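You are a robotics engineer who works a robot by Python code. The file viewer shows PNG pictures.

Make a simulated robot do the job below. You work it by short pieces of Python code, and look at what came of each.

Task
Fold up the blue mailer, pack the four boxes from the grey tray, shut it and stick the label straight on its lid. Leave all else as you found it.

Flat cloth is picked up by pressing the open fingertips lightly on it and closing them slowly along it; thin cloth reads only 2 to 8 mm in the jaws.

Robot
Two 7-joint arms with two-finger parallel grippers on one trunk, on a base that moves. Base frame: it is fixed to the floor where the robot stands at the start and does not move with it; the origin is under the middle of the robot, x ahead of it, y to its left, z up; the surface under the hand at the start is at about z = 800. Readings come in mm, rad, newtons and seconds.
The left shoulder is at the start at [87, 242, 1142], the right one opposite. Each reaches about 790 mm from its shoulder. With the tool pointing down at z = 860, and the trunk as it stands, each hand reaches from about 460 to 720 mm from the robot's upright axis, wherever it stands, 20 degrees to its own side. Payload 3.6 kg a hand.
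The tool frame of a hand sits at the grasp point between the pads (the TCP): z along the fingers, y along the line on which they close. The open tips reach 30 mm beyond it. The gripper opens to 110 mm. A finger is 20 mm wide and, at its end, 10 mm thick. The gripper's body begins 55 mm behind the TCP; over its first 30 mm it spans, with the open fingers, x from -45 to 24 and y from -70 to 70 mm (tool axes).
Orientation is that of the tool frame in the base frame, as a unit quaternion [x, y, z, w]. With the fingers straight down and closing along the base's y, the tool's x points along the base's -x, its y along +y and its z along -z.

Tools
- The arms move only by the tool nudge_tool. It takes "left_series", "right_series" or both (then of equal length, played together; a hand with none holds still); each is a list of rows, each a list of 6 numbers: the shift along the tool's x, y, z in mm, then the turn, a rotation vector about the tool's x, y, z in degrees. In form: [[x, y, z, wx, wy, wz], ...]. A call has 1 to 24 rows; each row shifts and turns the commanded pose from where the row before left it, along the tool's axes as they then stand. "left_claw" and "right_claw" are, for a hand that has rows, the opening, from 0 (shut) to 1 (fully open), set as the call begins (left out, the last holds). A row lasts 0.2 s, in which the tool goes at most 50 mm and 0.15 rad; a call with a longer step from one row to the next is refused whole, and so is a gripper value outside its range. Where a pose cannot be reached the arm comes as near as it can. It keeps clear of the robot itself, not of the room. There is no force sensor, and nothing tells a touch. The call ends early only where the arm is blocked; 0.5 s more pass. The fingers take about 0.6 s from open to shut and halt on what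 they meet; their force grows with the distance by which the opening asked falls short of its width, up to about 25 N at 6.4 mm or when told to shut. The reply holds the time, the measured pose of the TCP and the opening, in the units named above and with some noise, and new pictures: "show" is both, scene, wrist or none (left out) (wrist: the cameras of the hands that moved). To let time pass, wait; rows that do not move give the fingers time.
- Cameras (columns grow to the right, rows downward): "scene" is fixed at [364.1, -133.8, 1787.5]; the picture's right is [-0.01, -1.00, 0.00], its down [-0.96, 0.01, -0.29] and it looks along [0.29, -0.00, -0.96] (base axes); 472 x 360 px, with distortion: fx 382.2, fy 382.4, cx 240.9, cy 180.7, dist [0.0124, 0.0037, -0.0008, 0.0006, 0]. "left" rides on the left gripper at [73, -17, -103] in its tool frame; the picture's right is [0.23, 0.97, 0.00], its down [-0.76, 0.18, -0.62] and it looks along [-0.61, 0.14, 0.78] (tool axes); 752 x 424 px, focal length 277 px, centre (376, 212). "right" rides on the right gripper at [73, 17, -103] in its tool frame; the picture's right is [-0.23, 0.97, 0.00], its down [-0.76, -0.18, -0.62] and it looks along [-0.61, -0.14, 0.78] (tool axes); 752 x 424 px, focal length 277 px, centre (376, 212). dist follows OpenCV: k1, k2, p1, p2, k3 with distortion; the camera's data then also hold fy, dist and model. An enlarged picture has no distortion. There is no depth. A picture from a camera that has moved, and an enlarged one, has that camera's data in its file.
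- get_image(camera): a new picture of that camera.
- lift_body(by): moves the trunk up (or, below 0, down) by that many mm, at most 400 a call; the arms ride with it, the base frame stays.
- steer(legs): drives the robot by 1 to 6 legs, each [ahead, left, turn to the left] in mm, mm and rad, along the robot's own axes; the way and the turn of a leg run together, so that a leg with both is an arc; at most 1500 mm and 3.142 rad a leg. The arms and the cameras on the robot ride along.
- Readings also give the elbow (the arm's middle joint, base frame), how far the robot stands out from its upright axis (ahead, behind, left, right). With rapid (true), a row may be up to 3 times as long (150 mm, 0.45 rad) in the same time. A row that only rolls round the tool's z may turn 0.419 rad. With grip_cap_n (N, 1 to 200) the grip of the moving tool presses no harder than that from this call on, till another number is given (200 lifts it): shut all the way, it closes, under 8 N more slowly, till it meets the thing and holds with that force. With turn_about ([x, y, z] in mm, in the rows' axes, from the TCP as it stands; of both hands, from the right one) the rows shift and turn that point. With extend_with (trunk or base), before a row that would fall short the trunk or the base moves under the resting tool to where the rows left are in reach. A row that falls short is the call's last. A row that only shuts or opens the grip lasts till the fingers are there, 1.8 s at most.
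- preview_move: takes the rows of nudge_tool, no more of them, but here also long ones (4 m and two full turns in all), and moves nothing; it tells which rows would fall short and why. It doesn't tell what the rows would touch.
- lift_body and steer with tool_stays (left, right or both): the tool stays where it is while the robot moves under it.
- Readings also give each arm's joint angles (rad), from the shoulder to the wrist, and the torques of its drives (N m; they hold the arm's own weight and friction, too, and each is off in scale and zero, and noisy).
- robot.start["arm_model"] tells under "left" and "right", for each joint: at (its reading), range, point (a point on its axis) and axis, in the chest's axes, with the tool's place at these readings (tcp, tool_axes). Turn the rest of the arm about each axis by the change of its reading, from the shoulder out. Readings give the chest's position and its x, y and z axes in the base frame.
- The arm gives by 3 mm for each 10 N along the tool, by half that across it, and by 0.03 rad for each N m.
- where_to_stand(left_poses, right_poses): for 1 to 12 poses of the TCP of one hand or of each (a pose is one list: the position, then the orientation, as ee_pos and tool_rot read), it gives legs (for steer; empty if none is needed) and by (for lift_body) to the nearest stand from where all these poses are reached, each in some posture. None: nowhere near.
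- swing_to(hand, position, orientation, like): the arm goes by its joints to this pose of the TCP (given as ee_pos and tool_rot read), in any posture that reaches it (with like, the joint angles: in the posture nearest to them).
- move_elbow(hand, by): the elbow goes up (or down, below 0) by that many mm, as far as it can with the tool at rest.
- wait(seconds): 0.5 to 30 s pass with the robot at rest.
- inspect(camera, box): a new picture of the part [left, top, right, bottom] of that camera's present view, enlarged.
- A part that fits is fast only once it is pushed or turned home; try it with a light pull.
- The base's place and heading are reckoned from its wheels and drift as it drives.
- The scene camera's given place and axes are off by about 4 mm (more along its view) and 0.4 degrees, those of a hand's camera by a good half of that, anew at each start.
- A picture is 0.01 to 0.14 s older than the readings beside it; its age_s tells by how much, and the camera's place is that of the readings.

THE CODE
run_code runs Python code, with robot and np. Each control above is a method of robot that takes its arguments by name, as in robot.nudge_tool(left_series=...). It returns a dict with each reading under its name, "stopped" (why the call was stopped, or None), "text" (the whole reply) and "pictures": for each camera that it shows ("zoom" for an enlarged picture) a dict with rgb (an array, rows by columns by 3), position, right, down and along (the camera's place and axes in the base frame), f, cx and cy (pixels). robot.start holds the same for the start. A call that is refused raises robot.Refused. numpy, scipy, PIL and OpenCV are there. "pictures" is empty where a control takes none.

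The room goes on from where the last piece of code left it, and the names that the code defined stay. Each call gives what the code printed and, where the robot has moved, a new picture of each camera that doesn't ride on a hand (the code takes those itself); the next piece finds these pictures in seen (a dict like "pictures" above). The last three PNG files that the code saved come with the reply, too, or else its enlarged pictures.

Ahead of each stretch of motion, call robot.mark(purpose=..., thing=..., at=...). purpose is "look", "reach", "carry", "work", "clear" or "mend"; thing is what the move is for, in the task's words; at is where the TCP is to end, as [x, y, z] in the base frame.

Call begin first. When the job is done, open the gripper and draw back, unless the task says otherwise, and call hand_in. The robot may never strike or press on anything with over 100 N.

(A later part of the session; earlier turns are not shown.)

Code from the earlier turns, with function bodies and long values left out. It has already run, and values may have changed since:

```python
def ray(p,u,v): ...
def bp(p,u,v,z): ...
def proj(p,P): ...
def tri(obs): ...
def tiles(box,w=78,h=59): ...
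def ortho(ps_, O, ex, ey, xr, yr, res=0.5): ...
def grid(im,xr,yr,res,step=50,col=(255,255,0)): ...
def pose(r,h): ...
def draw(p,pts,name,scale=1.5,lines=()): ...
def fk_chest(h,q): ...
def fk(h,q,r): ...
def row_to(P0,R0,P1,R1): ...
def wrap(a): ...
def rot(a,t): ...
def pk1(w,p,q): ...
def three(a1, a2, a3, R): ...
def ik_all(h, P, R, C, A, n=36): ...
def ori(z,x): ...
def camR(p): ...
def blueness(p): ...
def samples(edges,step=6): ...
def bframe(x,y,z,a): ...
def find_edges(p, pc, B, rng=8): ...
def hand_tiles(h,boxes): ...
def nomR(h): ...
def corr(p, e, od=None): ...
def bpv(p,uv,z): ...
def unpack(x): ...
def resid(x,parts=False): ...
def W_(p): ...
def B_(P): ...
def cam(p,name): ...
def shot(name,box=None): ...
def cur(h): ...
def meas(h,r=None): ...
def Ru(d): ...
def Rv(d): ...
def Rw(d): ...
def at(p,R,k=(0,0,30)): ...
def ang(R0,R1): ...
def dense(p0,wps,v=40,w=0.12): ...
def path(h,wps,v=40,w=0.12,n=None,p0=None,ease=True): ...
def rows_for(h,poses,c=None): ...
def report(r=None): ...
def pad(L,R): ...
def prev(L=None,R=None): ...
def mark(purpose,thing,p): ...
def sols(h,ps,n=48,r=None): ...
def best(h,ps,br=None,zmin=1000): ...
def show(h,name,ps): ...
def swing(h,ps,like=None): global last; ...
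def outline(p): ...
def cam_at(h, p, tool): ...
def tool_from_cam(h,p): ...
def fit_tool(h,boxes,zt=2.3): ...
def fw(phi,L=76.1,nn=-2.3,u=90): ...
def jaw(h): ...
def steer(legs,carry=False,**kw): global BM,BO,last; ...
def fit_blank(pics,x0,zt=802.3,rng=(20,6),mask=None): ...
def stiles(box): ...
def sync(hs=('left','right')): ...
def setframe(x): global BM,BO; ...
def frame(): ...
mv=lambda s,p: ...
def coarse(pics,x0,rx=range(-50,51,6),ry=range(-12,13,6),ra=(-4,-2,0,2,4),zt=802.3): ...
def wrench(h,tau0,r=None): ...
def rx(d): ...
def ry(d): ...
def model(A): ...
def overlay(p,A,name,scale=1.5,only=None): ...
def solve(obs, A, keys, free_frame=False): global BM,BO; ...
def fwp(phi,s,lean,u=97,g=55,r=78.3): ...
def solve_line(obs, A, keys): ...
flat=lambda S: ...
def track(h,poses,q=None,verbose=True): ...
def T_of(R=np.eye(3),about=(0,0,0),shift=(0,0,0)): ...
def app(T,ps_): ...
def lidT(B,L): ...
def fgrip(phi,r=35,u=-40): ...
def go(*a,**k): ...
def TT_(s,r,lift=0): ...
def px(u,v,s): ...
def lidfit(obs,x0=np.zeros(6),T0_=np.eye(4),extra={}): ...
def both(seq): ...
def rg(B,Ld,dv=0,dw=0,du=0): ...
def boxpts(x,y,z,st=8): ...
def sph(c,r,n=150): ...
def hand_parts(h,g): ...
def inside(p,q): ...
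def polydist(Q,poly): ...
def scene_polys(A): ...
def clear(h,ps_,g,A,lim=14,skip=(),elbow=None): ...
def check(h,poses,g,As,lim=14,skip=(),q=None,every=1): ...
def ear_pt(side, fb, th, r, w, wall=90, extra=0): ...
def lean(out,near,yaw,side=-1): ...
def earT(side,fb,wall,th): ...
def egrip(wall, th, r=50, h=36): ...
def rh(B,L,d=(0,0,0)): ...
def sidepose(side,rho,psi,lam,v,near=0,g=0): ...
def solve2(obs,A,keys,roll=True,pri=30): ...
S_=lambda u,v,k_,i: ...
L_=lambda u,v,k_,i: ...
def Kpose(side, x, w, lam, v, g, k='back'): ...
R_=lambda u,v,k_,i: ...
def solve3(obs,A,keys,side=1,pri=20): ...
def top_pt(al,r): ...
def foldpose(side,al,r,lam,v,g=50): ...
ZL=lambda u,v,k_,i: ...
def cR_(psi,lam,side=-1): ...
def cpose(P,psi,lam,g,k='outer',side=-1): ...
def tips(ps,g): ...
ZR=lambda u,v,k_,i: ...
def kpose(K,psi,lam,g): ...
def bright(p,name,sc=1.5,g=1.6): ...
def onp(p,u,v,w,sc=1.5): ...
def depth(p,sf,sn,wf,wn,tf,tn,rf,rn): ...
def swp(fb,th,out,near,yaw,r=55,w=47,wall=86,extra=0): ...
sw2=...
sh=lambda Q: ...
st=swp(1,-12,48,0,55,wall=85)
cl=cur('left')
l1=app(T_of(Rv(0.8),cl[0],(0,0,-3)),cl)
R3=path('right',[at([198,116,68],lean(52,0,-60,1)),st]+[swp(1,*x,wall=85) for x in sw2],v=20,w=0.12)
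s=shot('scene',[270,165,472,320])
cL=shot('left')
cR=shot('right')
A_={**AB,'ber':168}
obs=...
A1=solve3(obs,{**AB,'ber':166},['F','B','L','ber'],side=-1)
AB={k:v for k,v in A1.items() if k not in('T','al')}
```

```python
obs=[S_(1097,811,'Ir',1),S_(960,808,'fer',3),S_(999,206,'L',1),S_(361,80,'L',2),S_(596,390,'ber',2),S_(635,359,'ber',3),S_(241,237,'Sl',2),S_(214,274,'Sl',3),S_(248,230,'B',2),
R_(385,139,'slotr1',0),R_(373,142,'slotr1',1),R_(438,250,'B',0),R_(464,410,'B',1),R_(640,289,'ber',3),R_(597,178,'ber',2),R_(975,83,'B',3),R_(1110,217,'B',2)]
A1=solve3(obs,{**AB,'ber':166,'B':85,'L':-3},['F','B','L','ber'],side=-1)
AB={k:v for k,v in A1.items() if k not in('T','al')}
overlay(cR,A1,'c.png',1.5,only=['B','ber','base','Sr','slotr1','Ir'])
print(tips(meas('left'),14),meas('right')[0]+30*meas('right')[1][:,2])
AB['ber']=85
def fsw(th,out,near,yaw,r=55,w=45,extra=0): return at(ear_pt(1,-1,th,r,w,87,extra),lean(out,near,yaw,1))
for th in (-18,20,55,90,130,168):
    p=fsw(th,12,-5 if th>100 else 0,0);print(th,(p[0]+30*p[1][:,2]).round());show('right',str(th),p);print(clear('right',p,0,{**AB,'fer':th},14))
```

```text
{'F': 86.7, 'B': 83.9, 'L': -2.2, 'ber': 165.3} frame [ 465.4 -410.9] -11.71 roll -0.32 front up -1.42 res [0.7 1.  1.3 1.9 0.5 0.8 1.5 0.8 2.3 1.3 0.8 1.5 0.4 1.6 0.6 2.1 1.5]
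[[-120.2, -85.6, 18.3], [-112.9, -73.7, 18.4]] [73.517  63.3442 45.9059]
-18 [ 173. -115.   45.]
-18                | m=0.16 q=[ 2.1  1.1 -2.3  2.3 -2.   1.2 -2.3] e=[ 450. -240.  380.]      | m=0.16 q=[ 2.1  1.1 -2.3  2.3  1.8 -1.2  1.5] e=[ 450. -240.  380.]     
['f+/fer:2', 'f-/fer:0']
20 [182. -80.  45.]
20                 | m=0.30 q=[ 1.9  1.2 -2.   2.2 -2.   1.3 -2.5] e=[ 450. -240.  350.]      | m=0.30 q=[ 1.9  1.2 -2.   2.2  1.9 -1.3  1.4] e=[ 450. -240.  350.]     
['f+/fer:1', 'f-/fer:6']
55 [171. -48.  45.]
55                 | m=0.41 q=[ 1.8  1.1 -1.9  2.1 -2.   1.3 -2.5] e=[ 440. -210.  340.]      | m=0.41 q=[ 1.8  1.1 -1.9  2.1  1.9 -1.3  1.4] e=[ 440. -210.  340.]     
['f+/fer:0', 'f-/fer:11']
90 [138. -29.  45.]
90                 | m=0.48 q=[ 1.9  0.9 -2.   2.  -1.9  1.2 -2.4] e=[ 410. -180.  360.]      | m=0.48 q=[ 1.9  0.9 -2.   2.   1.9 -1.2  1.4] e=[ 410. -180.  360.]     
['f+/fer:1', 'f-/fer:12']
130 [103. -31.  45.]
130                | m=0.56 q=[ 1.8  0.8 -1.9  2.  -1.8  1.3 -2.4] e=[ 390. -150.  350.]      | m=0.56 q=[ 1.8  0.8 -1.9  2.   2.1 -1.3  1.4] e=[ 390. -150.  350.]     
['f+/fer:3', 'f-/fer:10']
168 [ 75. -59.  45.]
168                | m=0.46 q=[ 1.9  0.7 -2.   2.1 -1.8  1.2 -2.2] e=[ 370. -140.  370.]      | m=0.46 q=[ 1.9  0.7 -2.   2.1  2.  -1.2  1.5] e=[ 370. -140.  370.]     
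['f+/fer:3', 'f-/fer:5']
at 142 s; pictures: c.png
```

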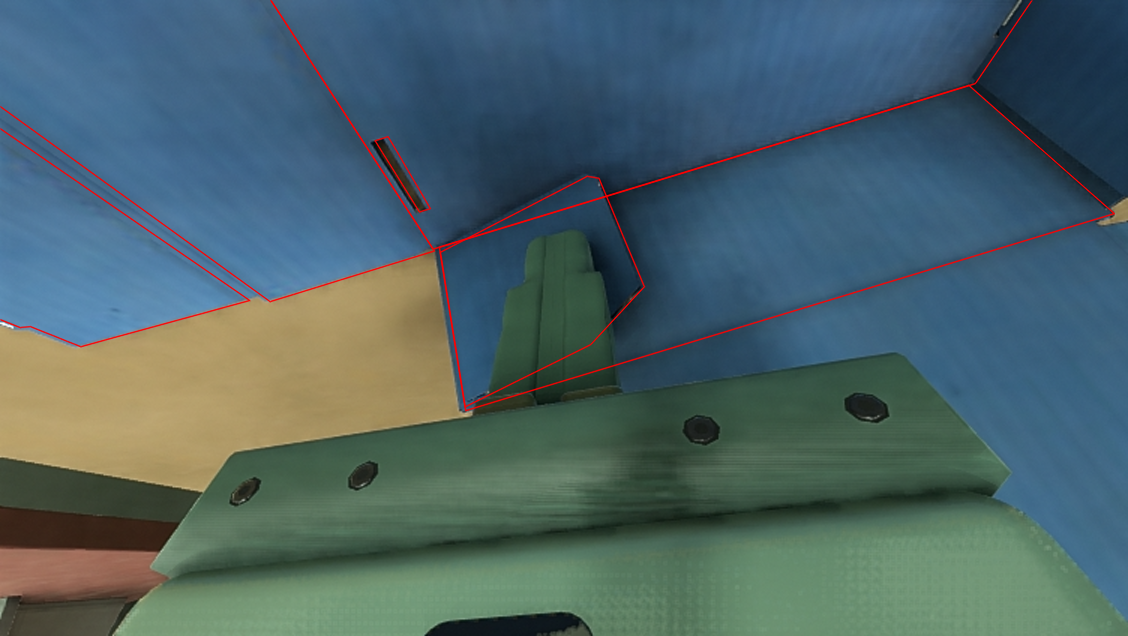

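```python
fs=[(15,10,7,0),(40,12,6,0),(65,14,4,0),(90,15,0,0),(115,14,-4,0),(140,11,-8,0),(156,9,-10,0),(170,8,-10,0)]
tr_=[at([96,38,66],lean(11,19,0,1)),at([122,5,95],lean(11,15,0,1)),at([164,-88,98],lean(10,9,0,1)),at([174,-113,78],lean(10,7,0,1)),at([176,-112,45],lean(10,7,0,1))]
Ra=path('right',tr_,v=36,w=0.12)
Rb=path('right',[fsw(*x) for x in fs],p0=tr_[-1],v=20,w=0.1)
print(len(Ra),len(Rb));prev(None,Ra+Rb)
q=check('right',Ra,0,AB,lim=10,skip=('ber',));check('right',Rb,0,AB,lim=10,skip=('fer',),q=q,every=2)
```

```text
9 11
preview: every row is in reach
0 [82. 54. 54.] q [ 1.8  0.8 -1.9  2.  -2.3  1.2 -2.1] m 0.53 
1 [100.  33.  71.] q [ 1.9  0.8 -1.9  2.1 -2.2  1.2 -2.1] m 0.45 
2 [117.  13.  92.] q [ 2.   0.9 -2.   2.1 -2.1  1.2 -2.2] m 0.38 
3 [132. -13.  96.] q [ 2.   1.  -2.   2.2 -2.1  1.2 -2.2] m 0.31 
4 [146. -44.  98.] q [ 2.1  1.  -2.1  2.3 -2.1  1.2 -2.2] m 0.21 
5 [159. -76.  98.] q [ 2.2  1.1 -2.2  2.4 -2.   1.2 -2.2] m 0.12 
6 [ 171. -105.   90.] q [ 2.3  1.2 -2.4  2.5 -2.1  1.2 -2.2] m 0.05 
7 [ 175. -113.   63.] q [ 2.2  1.2 -2.4  2.5 -2.1  1.2 -2.2] m 0.06 
8 [ 176. -112.   45.] q [ 2.1  1.2 -2.3  2.4 -2.2  1.2 -2.2] m 0.08 
0 [ 179. -103.   45.] q [ 2.1  1.2 -2.3  2.4 -2.2  1.1 -2.2] m 0.11 
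2 [180. -67.  45.] q [ 2.1  1.1 -2.3  2.3 -2.   1.1 -2.3] m 0.26 
4 [159. -38.  45.] q [ 2.   1.  -2.1  2.1 -1.9  1.1 -2.4] m 0.41 
6 [124. -27.  45.] q [ 1.9  0.9 -2.   2.  -1.8  1.2 -2.5] m 0.53 
8 [ 90. -39.  45.] q [ 2.   0.7 -2.1  1.9 -1.7  1.2 -2.4] m 0.47 
10 [ 74. -61.  45.] q [ 1.9  0.7 -2.   2.  -1.7  1.3 -2.3] m 0.52
at 142 s; pictures: scene
```

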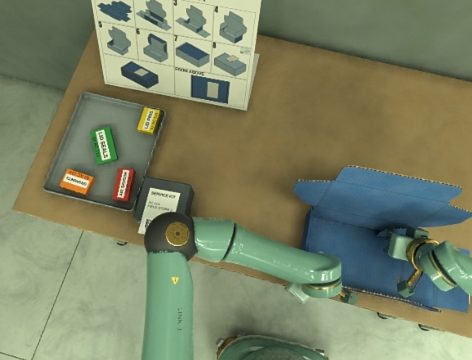

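```python
mark('work','right front ear of the blue mailer',Rb[-1])
go(None,Ra+Rb)
s=shot('scene',[270,165,472,320]);cL=shot('left');cR=shot('right')
A_={**AB,'fer':170}
overlay(s,A_,'a.png',2.4);draw(cL,[],'b.png',1.5);overlay(cR,A_,'c.png',1.5,only=['F','fer','ber','base','Sr','slotr-1'])
```

```text
left tcp [-116.8  -79.9   48.2] err [0.9 0.5 2.2] rot err [ 0.9 -0.3  0.1] w 13.4 q [ 1.78  0.35 -1.93  2.   -2.15  1.48 -0.87] elbow [-387.  -83.  337.]
right tcp [ 79.  -56.2  72.9] err [ 1.1 -0.8 -1.4] rot err [ 0.2 -0.   0. ] w 0.0 q [ 1.81  0.71 -1.91  1.98 -1.84  1.42 -2.35] elbow [ 359. -132.  344.]
clock 146.1 stopped None
at 146 s; pictures: scene, a.png, b.png, c.png
```

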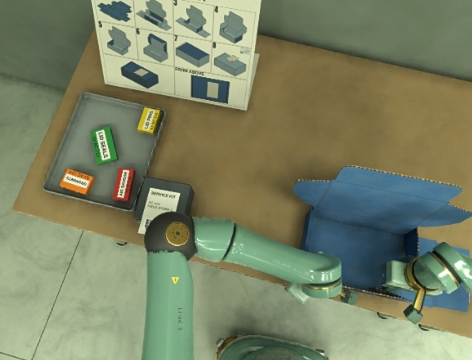

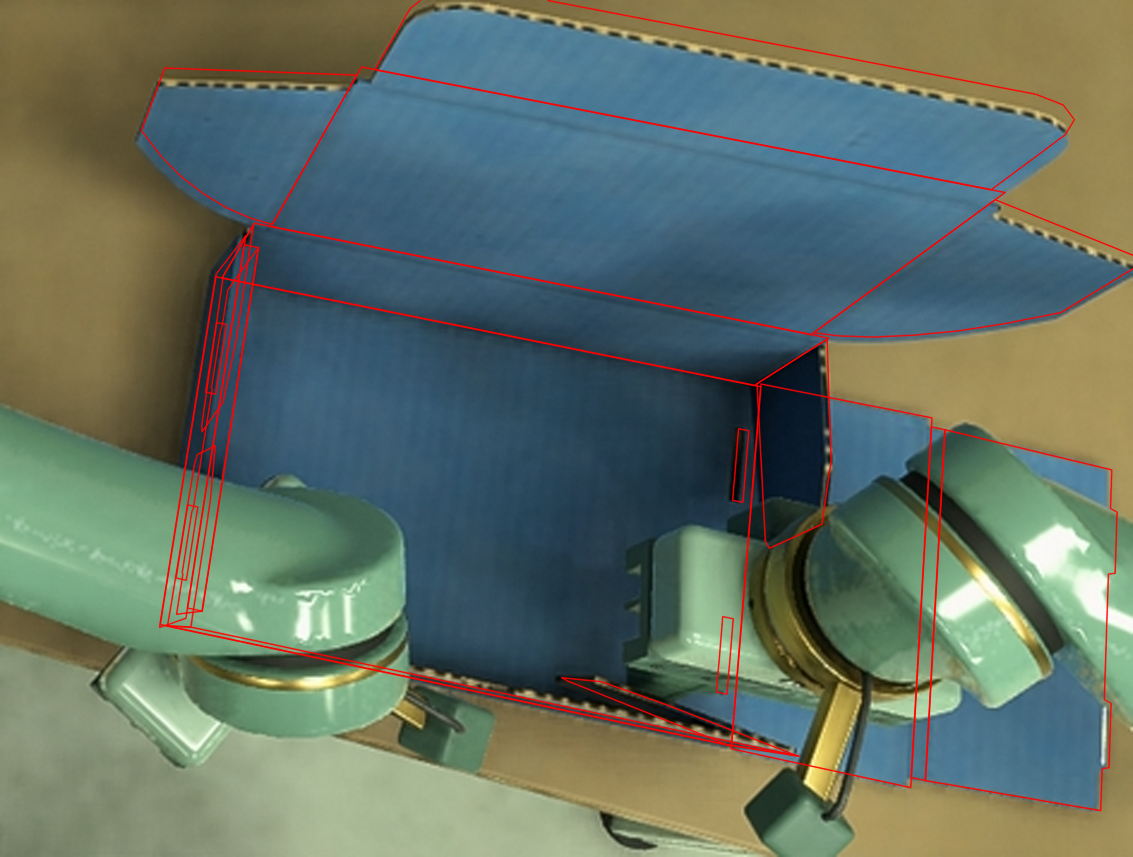

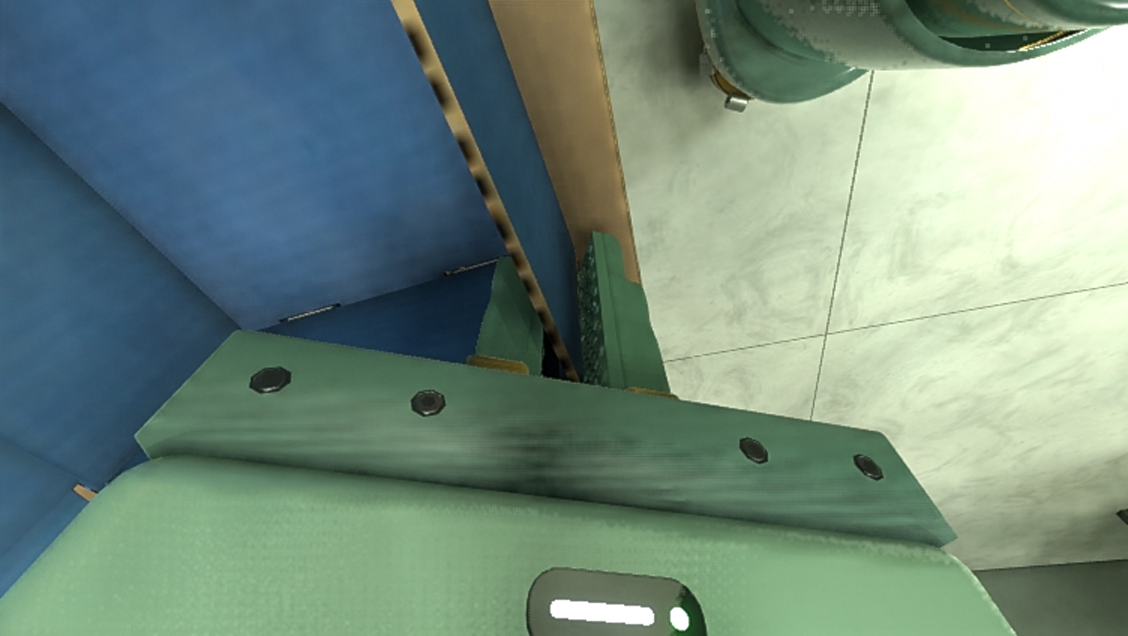

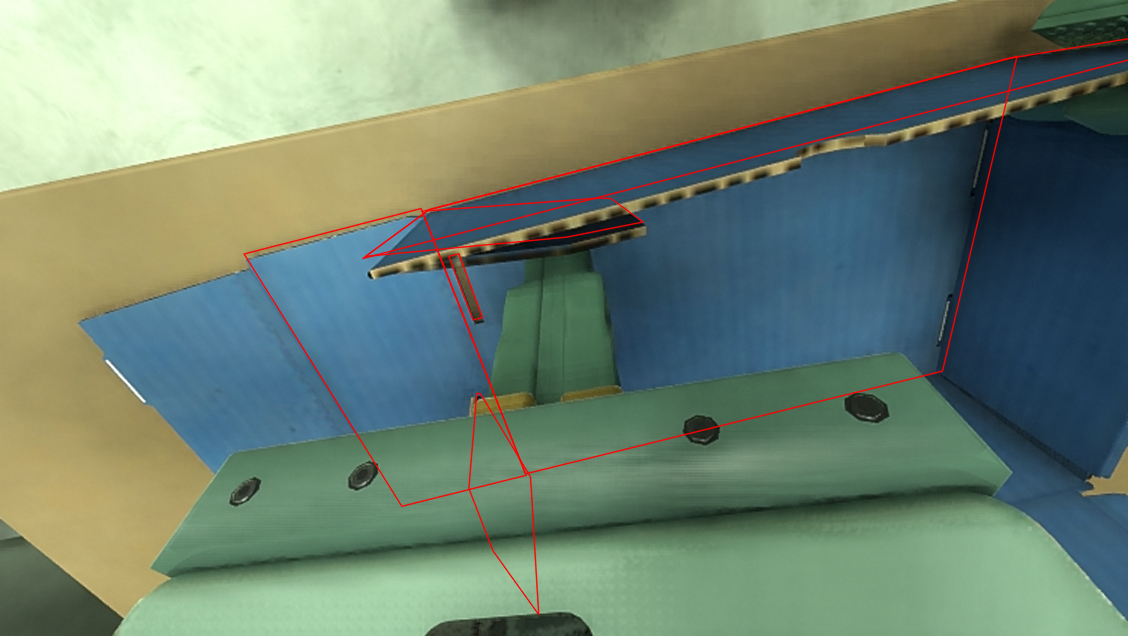

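```python
AB.update({'fer':86,'F':89,'B':84.5,'L':-3})
cl=cur('left');lb=app(T_of(Rv(-0.8),cl[0],(0,0,2.2)),cl)
def Tr(a): return T_of(Rv(-a),(-130,0,0))
VV=-30
wo=[at([96,-40,66],lean(11,-7,0,1)),at([124,-22,98],lean(16,-4,0,1)),at([205,-26,108],lean(28,0,0,1)),at([300,VV,75],lean(43,0,0,1)),at([317,VV,14],lean(50,0,0,1))]
Ra=path('right',wo,v=40,w=0.12);n=len(Ra)
us=np.array([(p+30*R[:,2])[0] for p,R in Ra]);i0=int(np.argmax(us>165));print(n,i0)
rl=[0]*i0+list(np.linspace(0,7,n-i0)[1:])+[7]
La=[app(Tr(a),lb) for a in rl];prev(La,Ra)
q=check('right',Ra,0,[{**AB,'T':Tr(a)} for a in rl],lim=14)
print([round(a,1) for a in rl])
```

```text
10 3
preview: right hand would fall short: row 6, 7, 8, 9, 10 (row 6: joint 7 at its end (1 is at the shoulder); short by 33.0 mm and 0.07 rad; another posture of the arm reaches the last pose; with extend_with the robot looks for a place from which the rows are in reach)
0 [ 85. -49.  55.] q [ 1.8  0.8 -1.9  2.  -1.8  1.4 -2.4] m 0.53 
1 [108. -30.  82.] q [ 1.8  0.9 -1.8  2.  -1.8  1.5 -2.5] m 0.49 f-/fer:12
2 [133. -22. 100.] q [ 1.8  1.  -1.8  2.  -1.8  1.4 -2.6] m 0.38 
3 [169. -24. 105.] q [ 1.8  1.1 -1.8  2.  -1.7  1.4 -2.8] m 0.23 
4 [207. -26. 108.] q [ 1.8  1.3 -1.7  2.  -1.6  1.4 -3. ] m 0.04 
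5 [245. -28. 103.] q [-0.5  2.5 -0.2  1.9 -2.7 -0.9 -0.5] m 0.04 
6 [282. -30.  89.] q [-0.6  2.4 -0.1  1.7 -2.7 -1.  -0.4] m 0.16 
7 [303. -30.  70.] q [-0.7  2.3 -0.1  1.6 -2.6 -1.2 -0.5] m 0.22 
8 [315. -30.  36.] q [-0.9  2.3 -0.   1.4 -2.5 -1.3 -0.6] m 0.27 
9 [317. -30.  14.] q [-1.   2.3  0.   1.3 -2.4 -1.3 -0.6] m 0.15 f-/table:6
[0, 0, 0, np.float64(1.2), np.float64(2.3), np.float64(3.5), np.float64(4.7), np.float64(5.8), np.float64(7.0), 7]
at 146 s; pictures: scene
```

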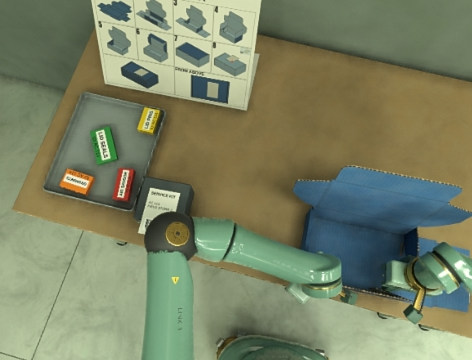

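```python
def spose(rho,psi,lam,yaw,v=VV,g=0,off=12):
    t=np.radians(psi);p=np.array([128.5+rho*np.cos(t)+off*np.sin(t),v,1.5+rho*np.sin(t)-off*np.cos(t)])
    return at(p,lean(lam,0,-yaw,1))
def fpose(al,r,lam,yaw=0,g=50,v=VV):
    p=foldpose(1,al,r,lam,v,g);return (p[0],p[1]@Rw(yaw))
wo=[at([96,-40,66],lean(11,-7,-3,1)),at([124,-22,98],lean(16,-4,-10,1)),at([205,-26,108],lean(28,0,-24,1)),at([300,VV,75],lean(43,0,-42,1)),at([317,VV,15],lean(50,0,-50,1))]
Ra=path('right',wo,v=40,w=0.13);n=len(Ra)
us=np.array([(p+30*R[:,2])[0] for p,R in Ra]);i0=int(np.argmax(us>165));print(n,i0)
rl=[0]*i0+list(np.linspace(0,7,n-i0)[1:])+[7]
La=[app(Tr(a),lb) for a in rl];prev(La,Ra)
q=check('right',Ra,0,[{**AB,'T':Tr(a)} for a in rl],lim=14)
up=[at([272,VV,16],lean(50,0,-50,1)),spose(130,22,51,45),spose(130,42,50,38),spose(132,65,47,28),spose(134,85,44,18)]
fo=[fpose(10,55,42,12),fpose(30,48,41,6),fpose(50,42,39),fpose(70,37,37),fpose(92,34.5,None),fpose(110,40,None),fpose(125,48,None),fpose(138,60,None),fpose(145,70,None)]
print(lean(43,0,-12,1).round(2),fpose(10,55,43,12)[1].round(2))
Rb=path('right',up+fo,p0=wo[-1],v=25,w=0.1);print(len(Rb));prev(None,Ra+Rb)
track('right',up+fo,q);
for p in fo: print(tips(p,50))
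```

```text
11 4
preview: every row is in reach
0 [ 85. -49.  55.] q [ 1.8  0.8 -1.9  2.  -1.8  1.4 -2.4] m 0.53 
1 [107. -31.  81.] q [ 1.8  0.9 -1.8  2.  -1.8  1.5 -2.4] m 0.54 f-/fer:13
2 [131. -22. 100.] q [ 1.8  1.  -1.8  2.  -1.8  1.4 -2.4] m 0.53 
3 [161. -24. 105.] q [ 1.8  1.1 -1.7  2.  -1.7  1.4 -2.5] m 0.53 
4 [194. -26. 107.] q [ 1.7  1.2 -1.7  2.  -1.6  1.4 -2.5] m 0.49 
5 [225. -27. 107.] q [ 1.6  1.3 -1.5  1.9 -1.6  1.4 -2.6] m 0.4 
6 [258. -29.  99.] q [ 1.7  1.4 -1.7  1.8 -1.4  1.4 -2.7] m 0.29 
7 [286. -30.  87.] q [ 1.8  1.4 -1.8  1.7 -1.3  1.4 -2.8] m 0.18 
8 [304. -30.  70.] q [ 1.7  1.4 -1.9  1.6 -1.2  1.4 -2.9] m 0.09 
9 [314. -30.  36.] q [ 1.5  1.3 -1.8  1.4 -1.1  1.4 -3. ] m -0.0 
10 [317. -30.  15.] q [ 1.2  1.3 -1.5  1.3 -1.1  1.5 -3. ] m -0.02 f+/table:9 f-/table:4
[[-0.15 -0.72 -0.68]
 [-0.98  0.21  0.  ]
 [ 0.14  0.67 -0.73]] [[-0.15 -0.72 -0.68]
 [-0.98  0.21  0.  ]
 [ 0.14  0.67 -0.73]]
21
preview: every row is in reach
   [295. -30.  35.] [ 1.07  1.29 -1.3   1.5  -1.16  1.36 -2.84] m 0.16 dq 0.18 elbow [ 469. -293.  275.]
   [277. -30.  58.] [ 1.08  1.31 -1.26  1.59 -1.16  1.34 -2.85] m 0.16 dq 0.09 elbow [ 471. -296.  281.]
   [256. -30.  99.] [ 1.15  1.35 -1.23  1.72 -1.21  1.34 -2.81] m 0.2 dq 0.13 elbow [ 475. -301.  294.]
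   [217. -30. 137.] [ 1.22  1.33 -1.18  1.87 -1.33  1.33 -2.73] m 0.28 dq 0.15 elbow [ 473. -293.  299.]
   [173. -30. 156.] [ 1.26  1.25 -1.14  1.97 -1.46  1.33 -2.66] m 0.34 dq 0.14 elbow [ 465. -272.  293.]
   [166. -30. 140.] [ 1.22  1.22 -1.13  1.98 -1.54  1.32 -2.72] m 0.28 dq 0.08 elbow [ 461. -266.  284.]
   [150. -30. 128.] [ 1.19  1.18 -1.11  2.   -1.61  1.31 -2.76] m 0.24 dq 0.07 elbow [ 455. -257.  274.]
   [141. -30. 116.] [ 1.17  1.14 -1.11  2.   -1.69  1.31 -2.82] m 0.19 dq 0.08 elbow [ 449. -250.  265.]
   [129. -30. 109.] [ 1.16  1.09 -1.11  2.02 -1.77  1.33 -2.76] m 0.25 dq 0.08 elbow [ 442. -241.  258.]
   [127. -30.  96.] [ 1.15  1.06 -1.11  2.02 -1.87  1.38 -2.72] m 0.28 dq 0.1 elbow [ 436. -234.  252.]
   [120. -30.  90.] [ 1.3   1.   -1.27  2.04 -2.04  1.5  -2.6 ] m 0.4 dq 0.17 elbow [ 423. -208.  264.]
   [114. -30.  80.] [ 1.41  0.92 -1.41  2.04 -2.18  1.6  -2.52] m 0.47 dq 0.13 elbow [ 406. -184.  273.]
   [109. -30.  67.] [ 1.48  0.81 -1.51  2.02 -2.32  1.75 -2.47] m 0.49 dq 0.15 elbow [ 382. -158.  277.]
   [106. -30.  56.] [ 1.54  0.76 -1.62  2.   -2.35  1.76 -2.42] m 0.51 dq 0.11 elbow [ 369. -145.  285.]
[[127.7, -24.8, 134.0], [164.1, -35.2, 101.3]]
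[[111.8, -27.4, 122.2], [149.4, -32.6, 89.5]]
[[102.4, -30.0, 108.0], [141.3, -30.0, 76.5]]
[[90.7, -30.0, 99.6], [130.6, -30.0, 69.6]]
[[89.5, -30.0, 85.1], [131.3, -30.0, 57.7]]
[[85.3, -30.0, 71.8], [131.3, -30.0, 52.1]]
[[82.8, -30.0, 57.1], [131.3, -30.0, 44.8]]
[[81.4, -30.0, 39.1], [131.3, -30.0, 35.3]]
[[81.2, -30.0, 25.9], [131.2, -30.0, 25.9]]
at 146 s; pictures: scene
```

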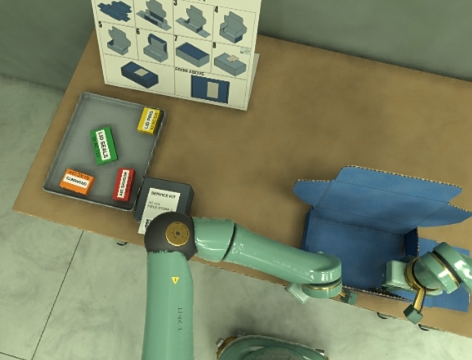

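```python
wo=[at([96,-40,66],lean(11,-7,-4,1)),at([124,-22,98],lean(16,-4,-13,1)),at([205,-26,108],lean(28,0,-30,1)),at([300,VV,78],lean(43,0,-52,1)),at([320,VV,18],lean(50,0,-62,1))]
Ra=path('right',wo,v=40,w=0.135);n=len(Ra)
us=np.array([(p+30*R[:,2])[0] for p,R in Ra]);i0=int(np.argmax(us>165));print(n,i0)
rl=[0]*i0+list(np.linspace(0,7.3,n-i0)[1:])+[7.3]
La=[app(Tr(a),lb) for a in rl];prev(La,Ra)
mark('reach','right side wall of the blue mailer, under its free edge',wo[-1])
go(La,Ra)
s=shot('scene',[270,165,472,320]);cL=shot('left');cR=shot('right')
A_={**AB,'T':Tr(7.3)}
overlay(s,A_,'a.png',2.4);draw(cL,[],'b.png',1.5);overlay(cR,A_,'c.png',1.5,only=['F','fer','ber','base','Sr','Ir'])
```

```text
11 4
preview: every row is in reach
left tcp [-121.1  -80.2   50.2] err [2.8 0.2 0.8] rot err [0.5 0.4 0.3] w 13.0 q [ 1.73  0.46 -1.9   2.06 -2.17  1.38 -0.87] elbow [-423.  -98.  325.]
right tcp [344.2 -30.6  35.3] err [ 1.2 -0.6 -2. ] rot err [ 0.2  0.1 -0.2] w 0.0 q [ 1.46  1.3  -1.82  1.33 -0.98  1.44 -2.88] elbow [ 472. -280.  303.]
clock 148.8 stopped None
at 149 s; pictures: scene, a.png, b.png, c.png
```

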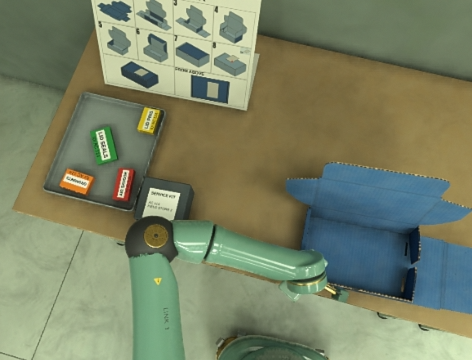

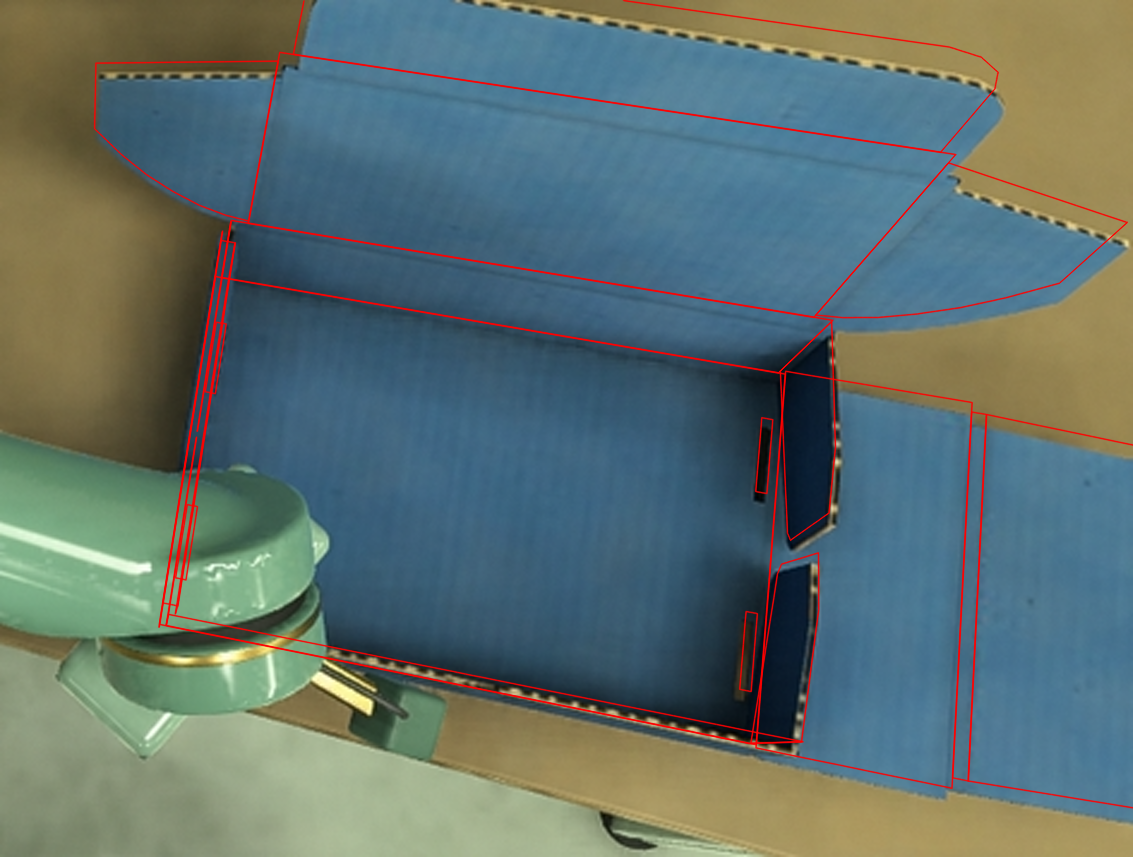

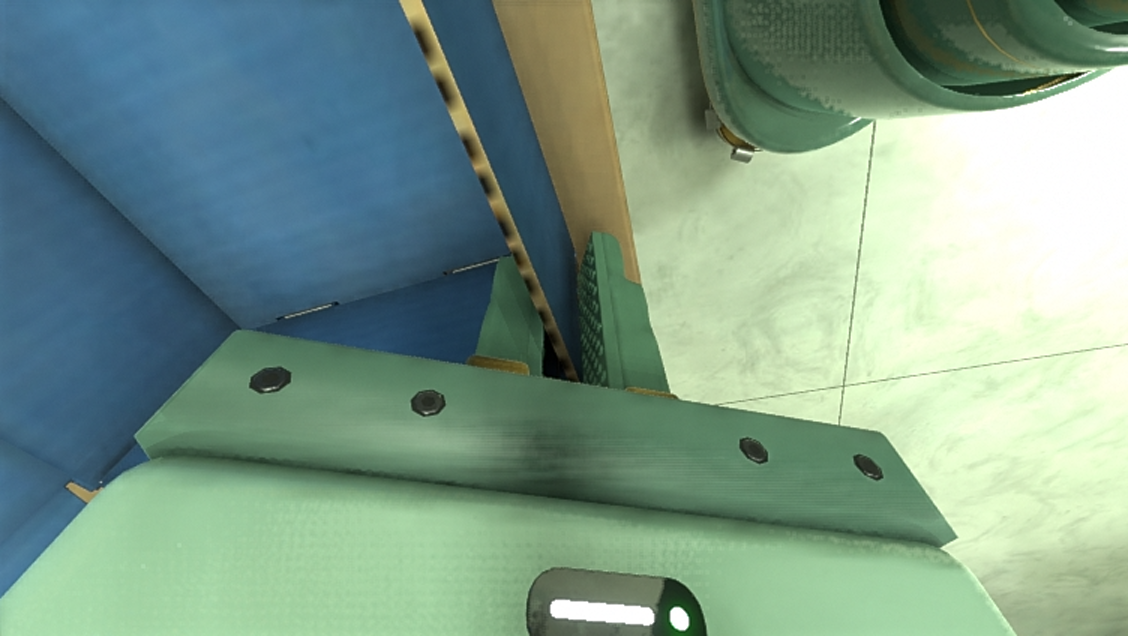

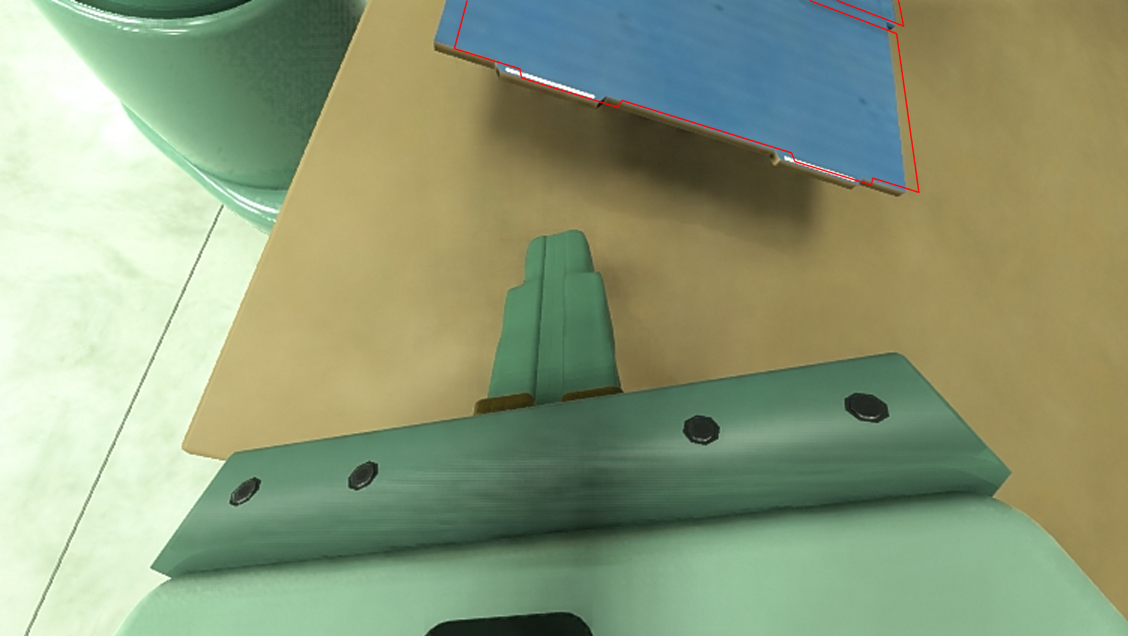

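```python
up=[at([275,VV,24],lean(50,0,-60,1)),spose(130,22,51,52),spose(130,42,50,40),spose(132,66,47,28)]
Rb=path('right',up,v=28,w=0.1);n=len(Rb)
lp=app(T_of(Rv(0.8),lb[0],(0,0,-3)),lb)
Lb=[app(Tr(a),lb) for a in (7.3,6,4,2,0.5)]+[lp]
print(n,[(p+30*R[:,2]).round() for p,R in Rb]);prev(Lb,Rb)
mark('work','right side wall of the blue mailer',up[-1])
go(Lb,Rb)
s=shot('scene',[270,165,472,320]);cR=shot('right')
A_={**AB,'Sr':66}
overlay(s,A_,'a.png',2.4);overlay(cR,A_,'c.png',1.5,only=['F','fer','ber','base','Sr','Ir'])
```

```text
9 [array([305., -30.,  19.]), array([280., -30.,  23.]), array([264., -30.,  30.]), array([252., -30.,  41.]), array([243., -30.,  58.]), array([235., -30.,  77.]), array([221., -30.,  94.]), array([203., -30., 110.]), array([193., -30., 117.])]
preview: every row is in reach
left tcp [-116.3  -78.2   47.8] err [1.4 2.3 2.6] rot err [ 0.7 -0.8  0.2] w 12.5 q [ 1.77  0.36 -1.93  2.   -2.15  1.47 -0.87] elbow [-391.  -87.  337.]
right tcp [216.3 -31.  137.2] err [ 1.2 -1.  -0.5] rot err [ 0.1 -0.1  0. ] w 0.0 q [ 1.67  1.34 -1.71  1.86 -1.18  1.22 -2.77] elbow [ 474. -286.  333.]
clock 151.0 stopped None
at 151 s; pictures: scene, a.png, c.png
```

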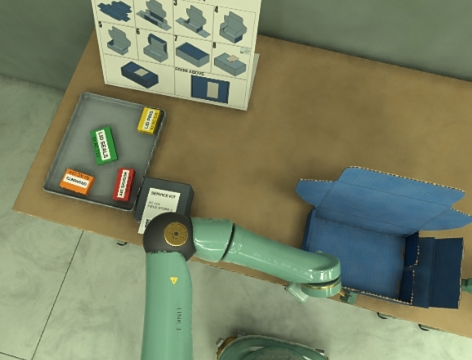

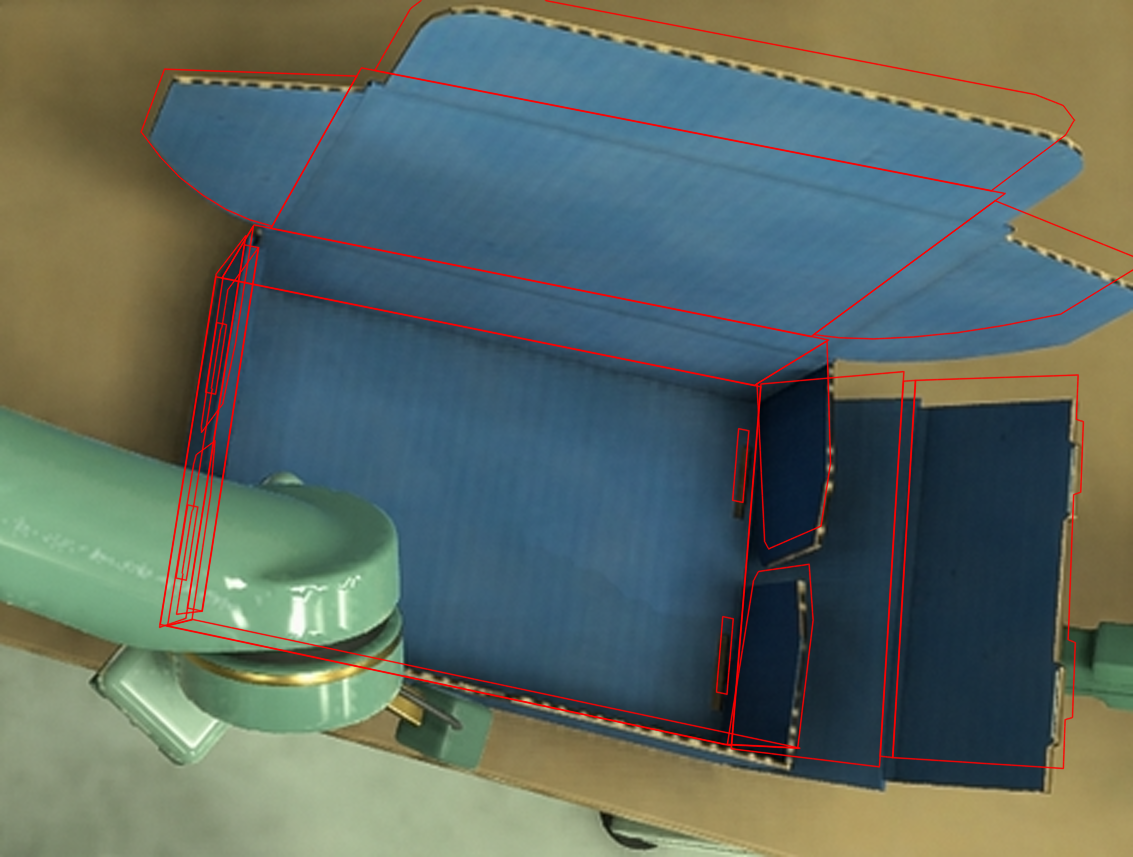

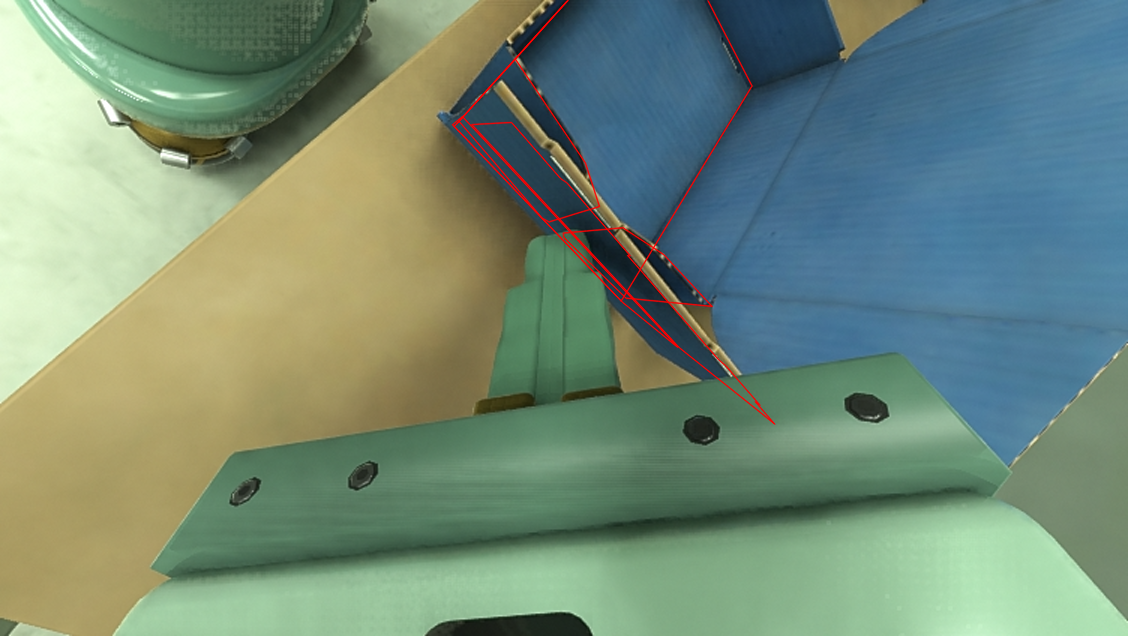

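```python
obs=[S_(737,518,'slotr1',0),S_(716,710,'slotr-1',3),S_(790,768,'F',1),S_(833,361,'B',1),S_(259,232,'B',2),S_(884,790,'Sr',1),S_(921,399,'Sr',2),S_(1046,792,'Ir',1),S_(1072,401,'Ir',10),S_(1012,228,'L',1),S_(374,83,'L',2),S_(801,582,'fer',3),S_(819,546,'ber',3),S_(218,274,'Sl',3),
R_(509,45,'F',1),R_(712,300,'B',1),R_(441,116,'Sr',1),R_(499,84,'Ir',1),R_(842,58,'B',2),R_(750,88,'B',3)]
A1=solve3(obs,{**AB,'Sr':62,'ar':10},['F','B','L','ber','fer','Sr','ar'],side=-1)
AB={k:v for k,v in A1.items() if k not in('T','ar')}
overlay(s,A1,'a.png',2.4);overlay(cR,A1,'c.png',1.5,only=['F','fer','ber','base','Sr','Ir'])
print(tips(meas('left'),12.5),tips(meas('right'),0),meas('right')[1].round(2))
```

```text
{'F': 89.2, 'B': 85.1, 'L': -2.4, 'ber': 85.3, 'fer': 87.9, 'Sr': 60.5, 'ar': 13.7} frame [ 461.6 -410.8] -13.22 roll -0.02 front up -0.31 res [1.9 2.2 1.8 0.8 1.2 0.5 1.3 0.6 1.7 0.7 2.1 1.1 0.2 1.8 2.2 3.8 2.9 2.2 1.5 1.2]
[[-118.0, -82.6, 17.7], [-111.8, -71.7, 17.9]] [[194.4, -22.2, 116.7], [194.4, -22.2, 116.7]] [[-0.3  -0.62 -0.73]
 [-0.89  0.45 -0.02]
 [ 0.34  0.65 -0.68]]
at 151 s; pictures: a.png, c.png
```

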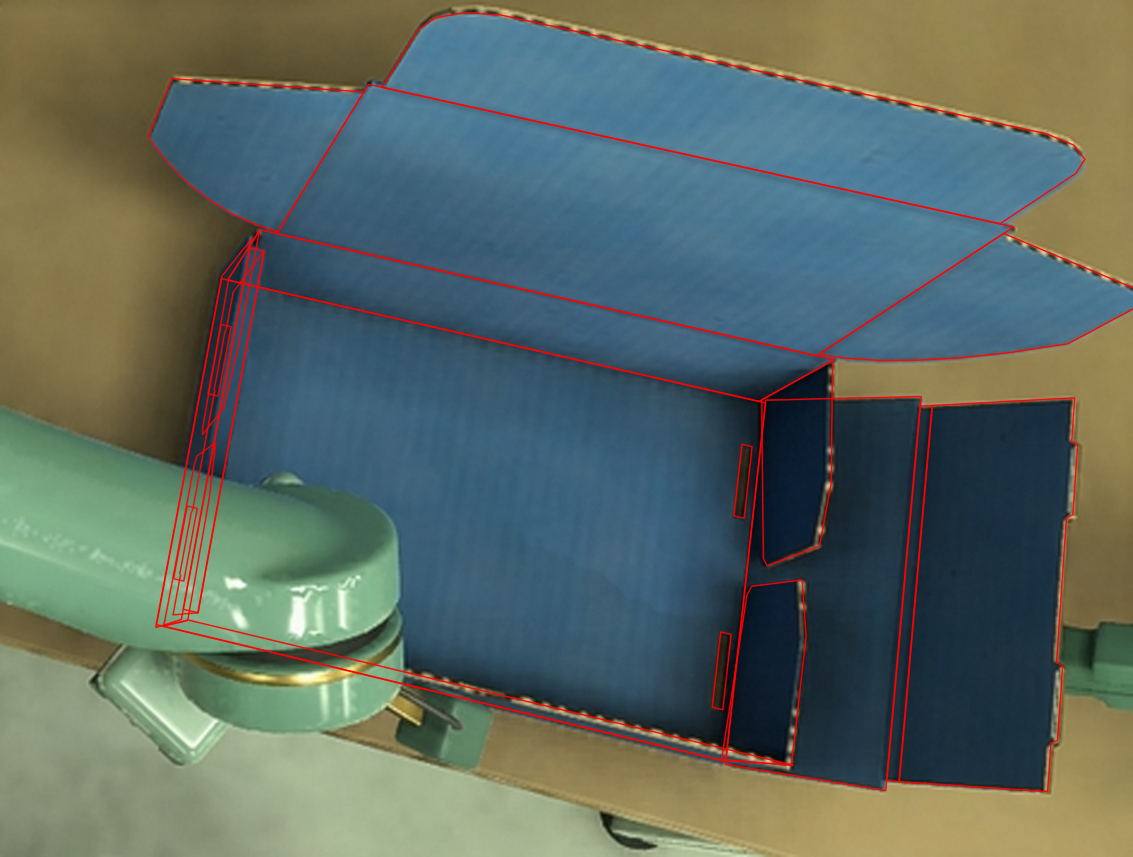

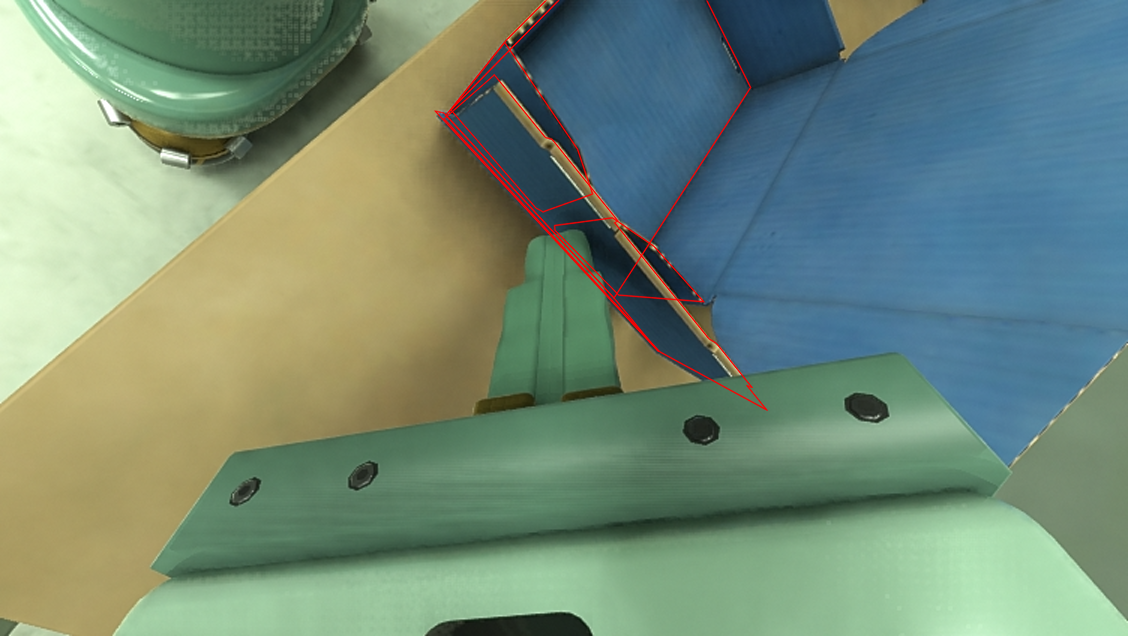

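```python
VV=-26
fo=[fpose(0,58,44,18,v=VV),fpose(20,53,42,10,v=VV),fpose(35,47,41,4,v=VV),fpose(50,42,39,v=VV),fpose(70,37,37,v=VV),fpose(92,34.5,None,v=VV),fpose(108,39,None,v=VV)]
Rc=path('right',fo,v=11,w=0.08);print(len(Rc));prev(None,Rc)
mark('work','right inner wall of the blue mailer',fo[-1])
go(None,Rc,rc=50/110)
s=shot('scene',[270,165,472,320]);cR=shot('right')
A_={**AB,'Sr':90,'tr':54,'Ir':54,'ber':90,'fer':90}
overlay(s,A_,'a.png',2.4);overlay(cR,A_,'c.png',1.5,only=['F','base','Sr','Ir'])
```

```text
14
preview: every row is in reach
left tcp [-114.9  -77.5   47.7] err [1.3 2.3 2.5] rot err [ 0.8 -0.8  0.4] w 12.5 q [ 1.78  0.36 -1.93  2.   -2.15  1.48 -0.87] elbow [-388.  -90.  334.]
right tcp [122.2 -25.8  91.2] err [1.  0.2 1. ] rot err [-0.   0.1  0.3] w 50.4 q [ 1.8   1.02 -1.88  2.05 -1.73  1.11 -2.49] elbow [ 435. -184.  339.]
clock 154.0 stopped None
at 154 s; pictures: scene, a.png, c.png
```

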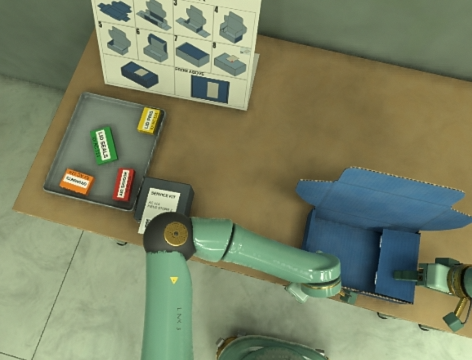

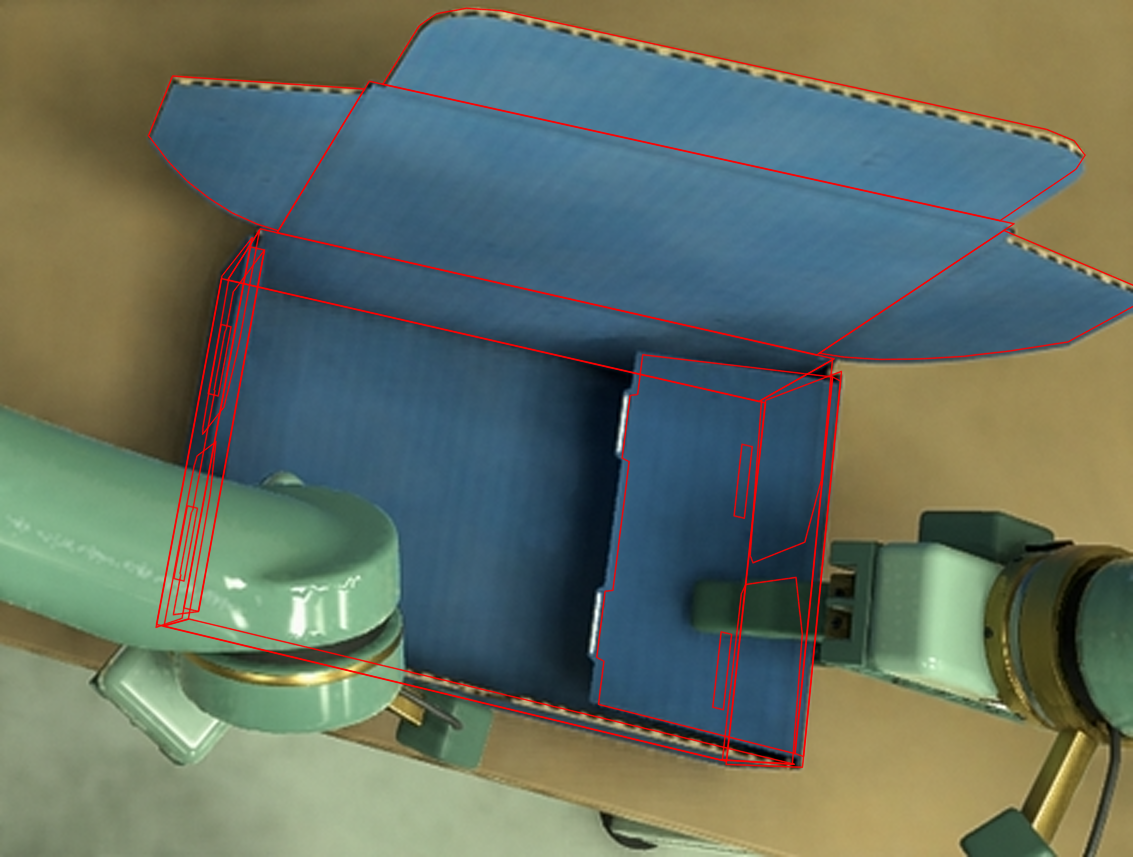

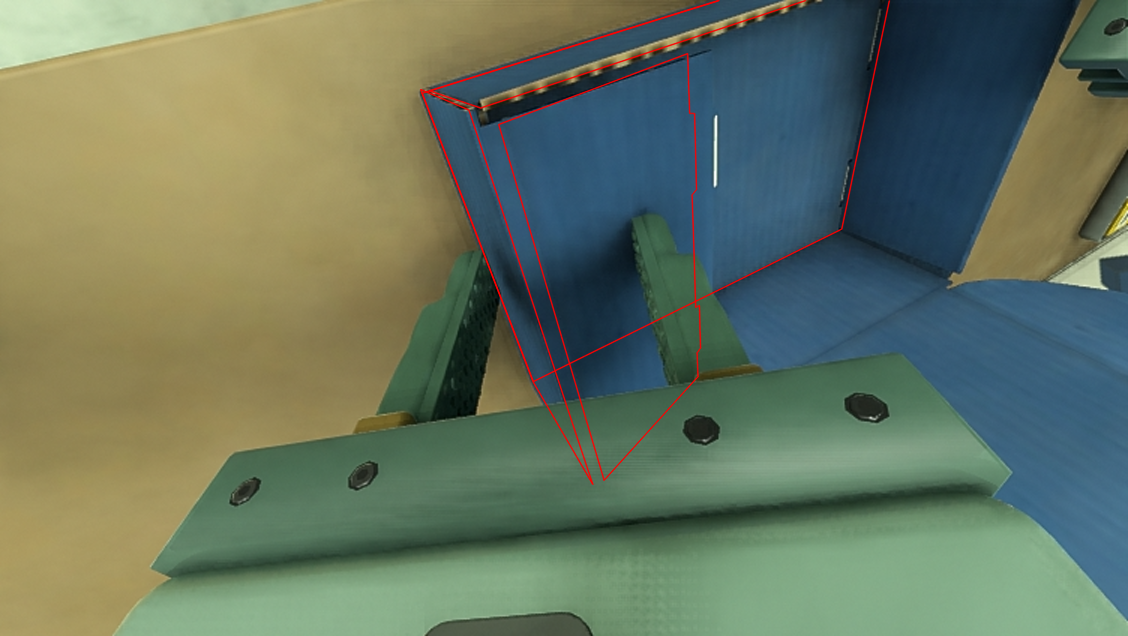

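```python
def sh_(p,d): return (p[0]+np.array(d,float),p[1])
fo=[sh_(fpose(125,48,None,v=VV),[-1,0,0]),sh_(fpose(138,60,None,v=VV),[-1.5,0,0]),sh_(fpose(144,68,None,v=VV),[-1.5,0,0])]
fo[-1]=(fo[-1][0],lean(0,0,0,1))
Rc=path('right',fo,v=8,w=0.09);print(len(Rc),tips(fo[-1],50))
pe=at([124.6,VV,21],lean(0,0,0,1))
mark('work','right inner wall of the blue mailer',pe)
go(None,Rc,quiet=True)
cR=shot('right');draw(cR,[],'b.png',1.5)
go(None,path('right',[pe],n=4,ease=False),rc=0,cap=20)
s=shot('scene',[270,165,472,320]);cR=shot('right')
A_={**AB,'Sr':90,'tr':90,'Ir':90,'ber':90,'fer':90}
overlay(s,A_,'a.png',2.4);draw(cR,[],'c.png',1.5)
```

```text
7 [[81.9, -26.0, 26.5], [131.9, -26.0, 26.5]]
left tcp [-112.2  -78.9   48.5] err [4.  0.9 3.3] rot err [ 0.8 -0.8  0.3] w 12.4 q [ 1.78  0.35 -1.93  2.   -2.15  1.48 -0.87] elbow [-389.  -90.  340.]
right tcp [122.2 -25.6  52.6] err [-2.4  0.4  1.6] rot err [-0.   1.2  0.2] w 21.7 q [ 1.9   0.74 -2.08  2.02 -2.03  1.34 -2.23] elbow [ 371. -128.  364.]
clock 156.9 stopped None
at 157 s; pictures: scene, b.png, a.png, c.png
```

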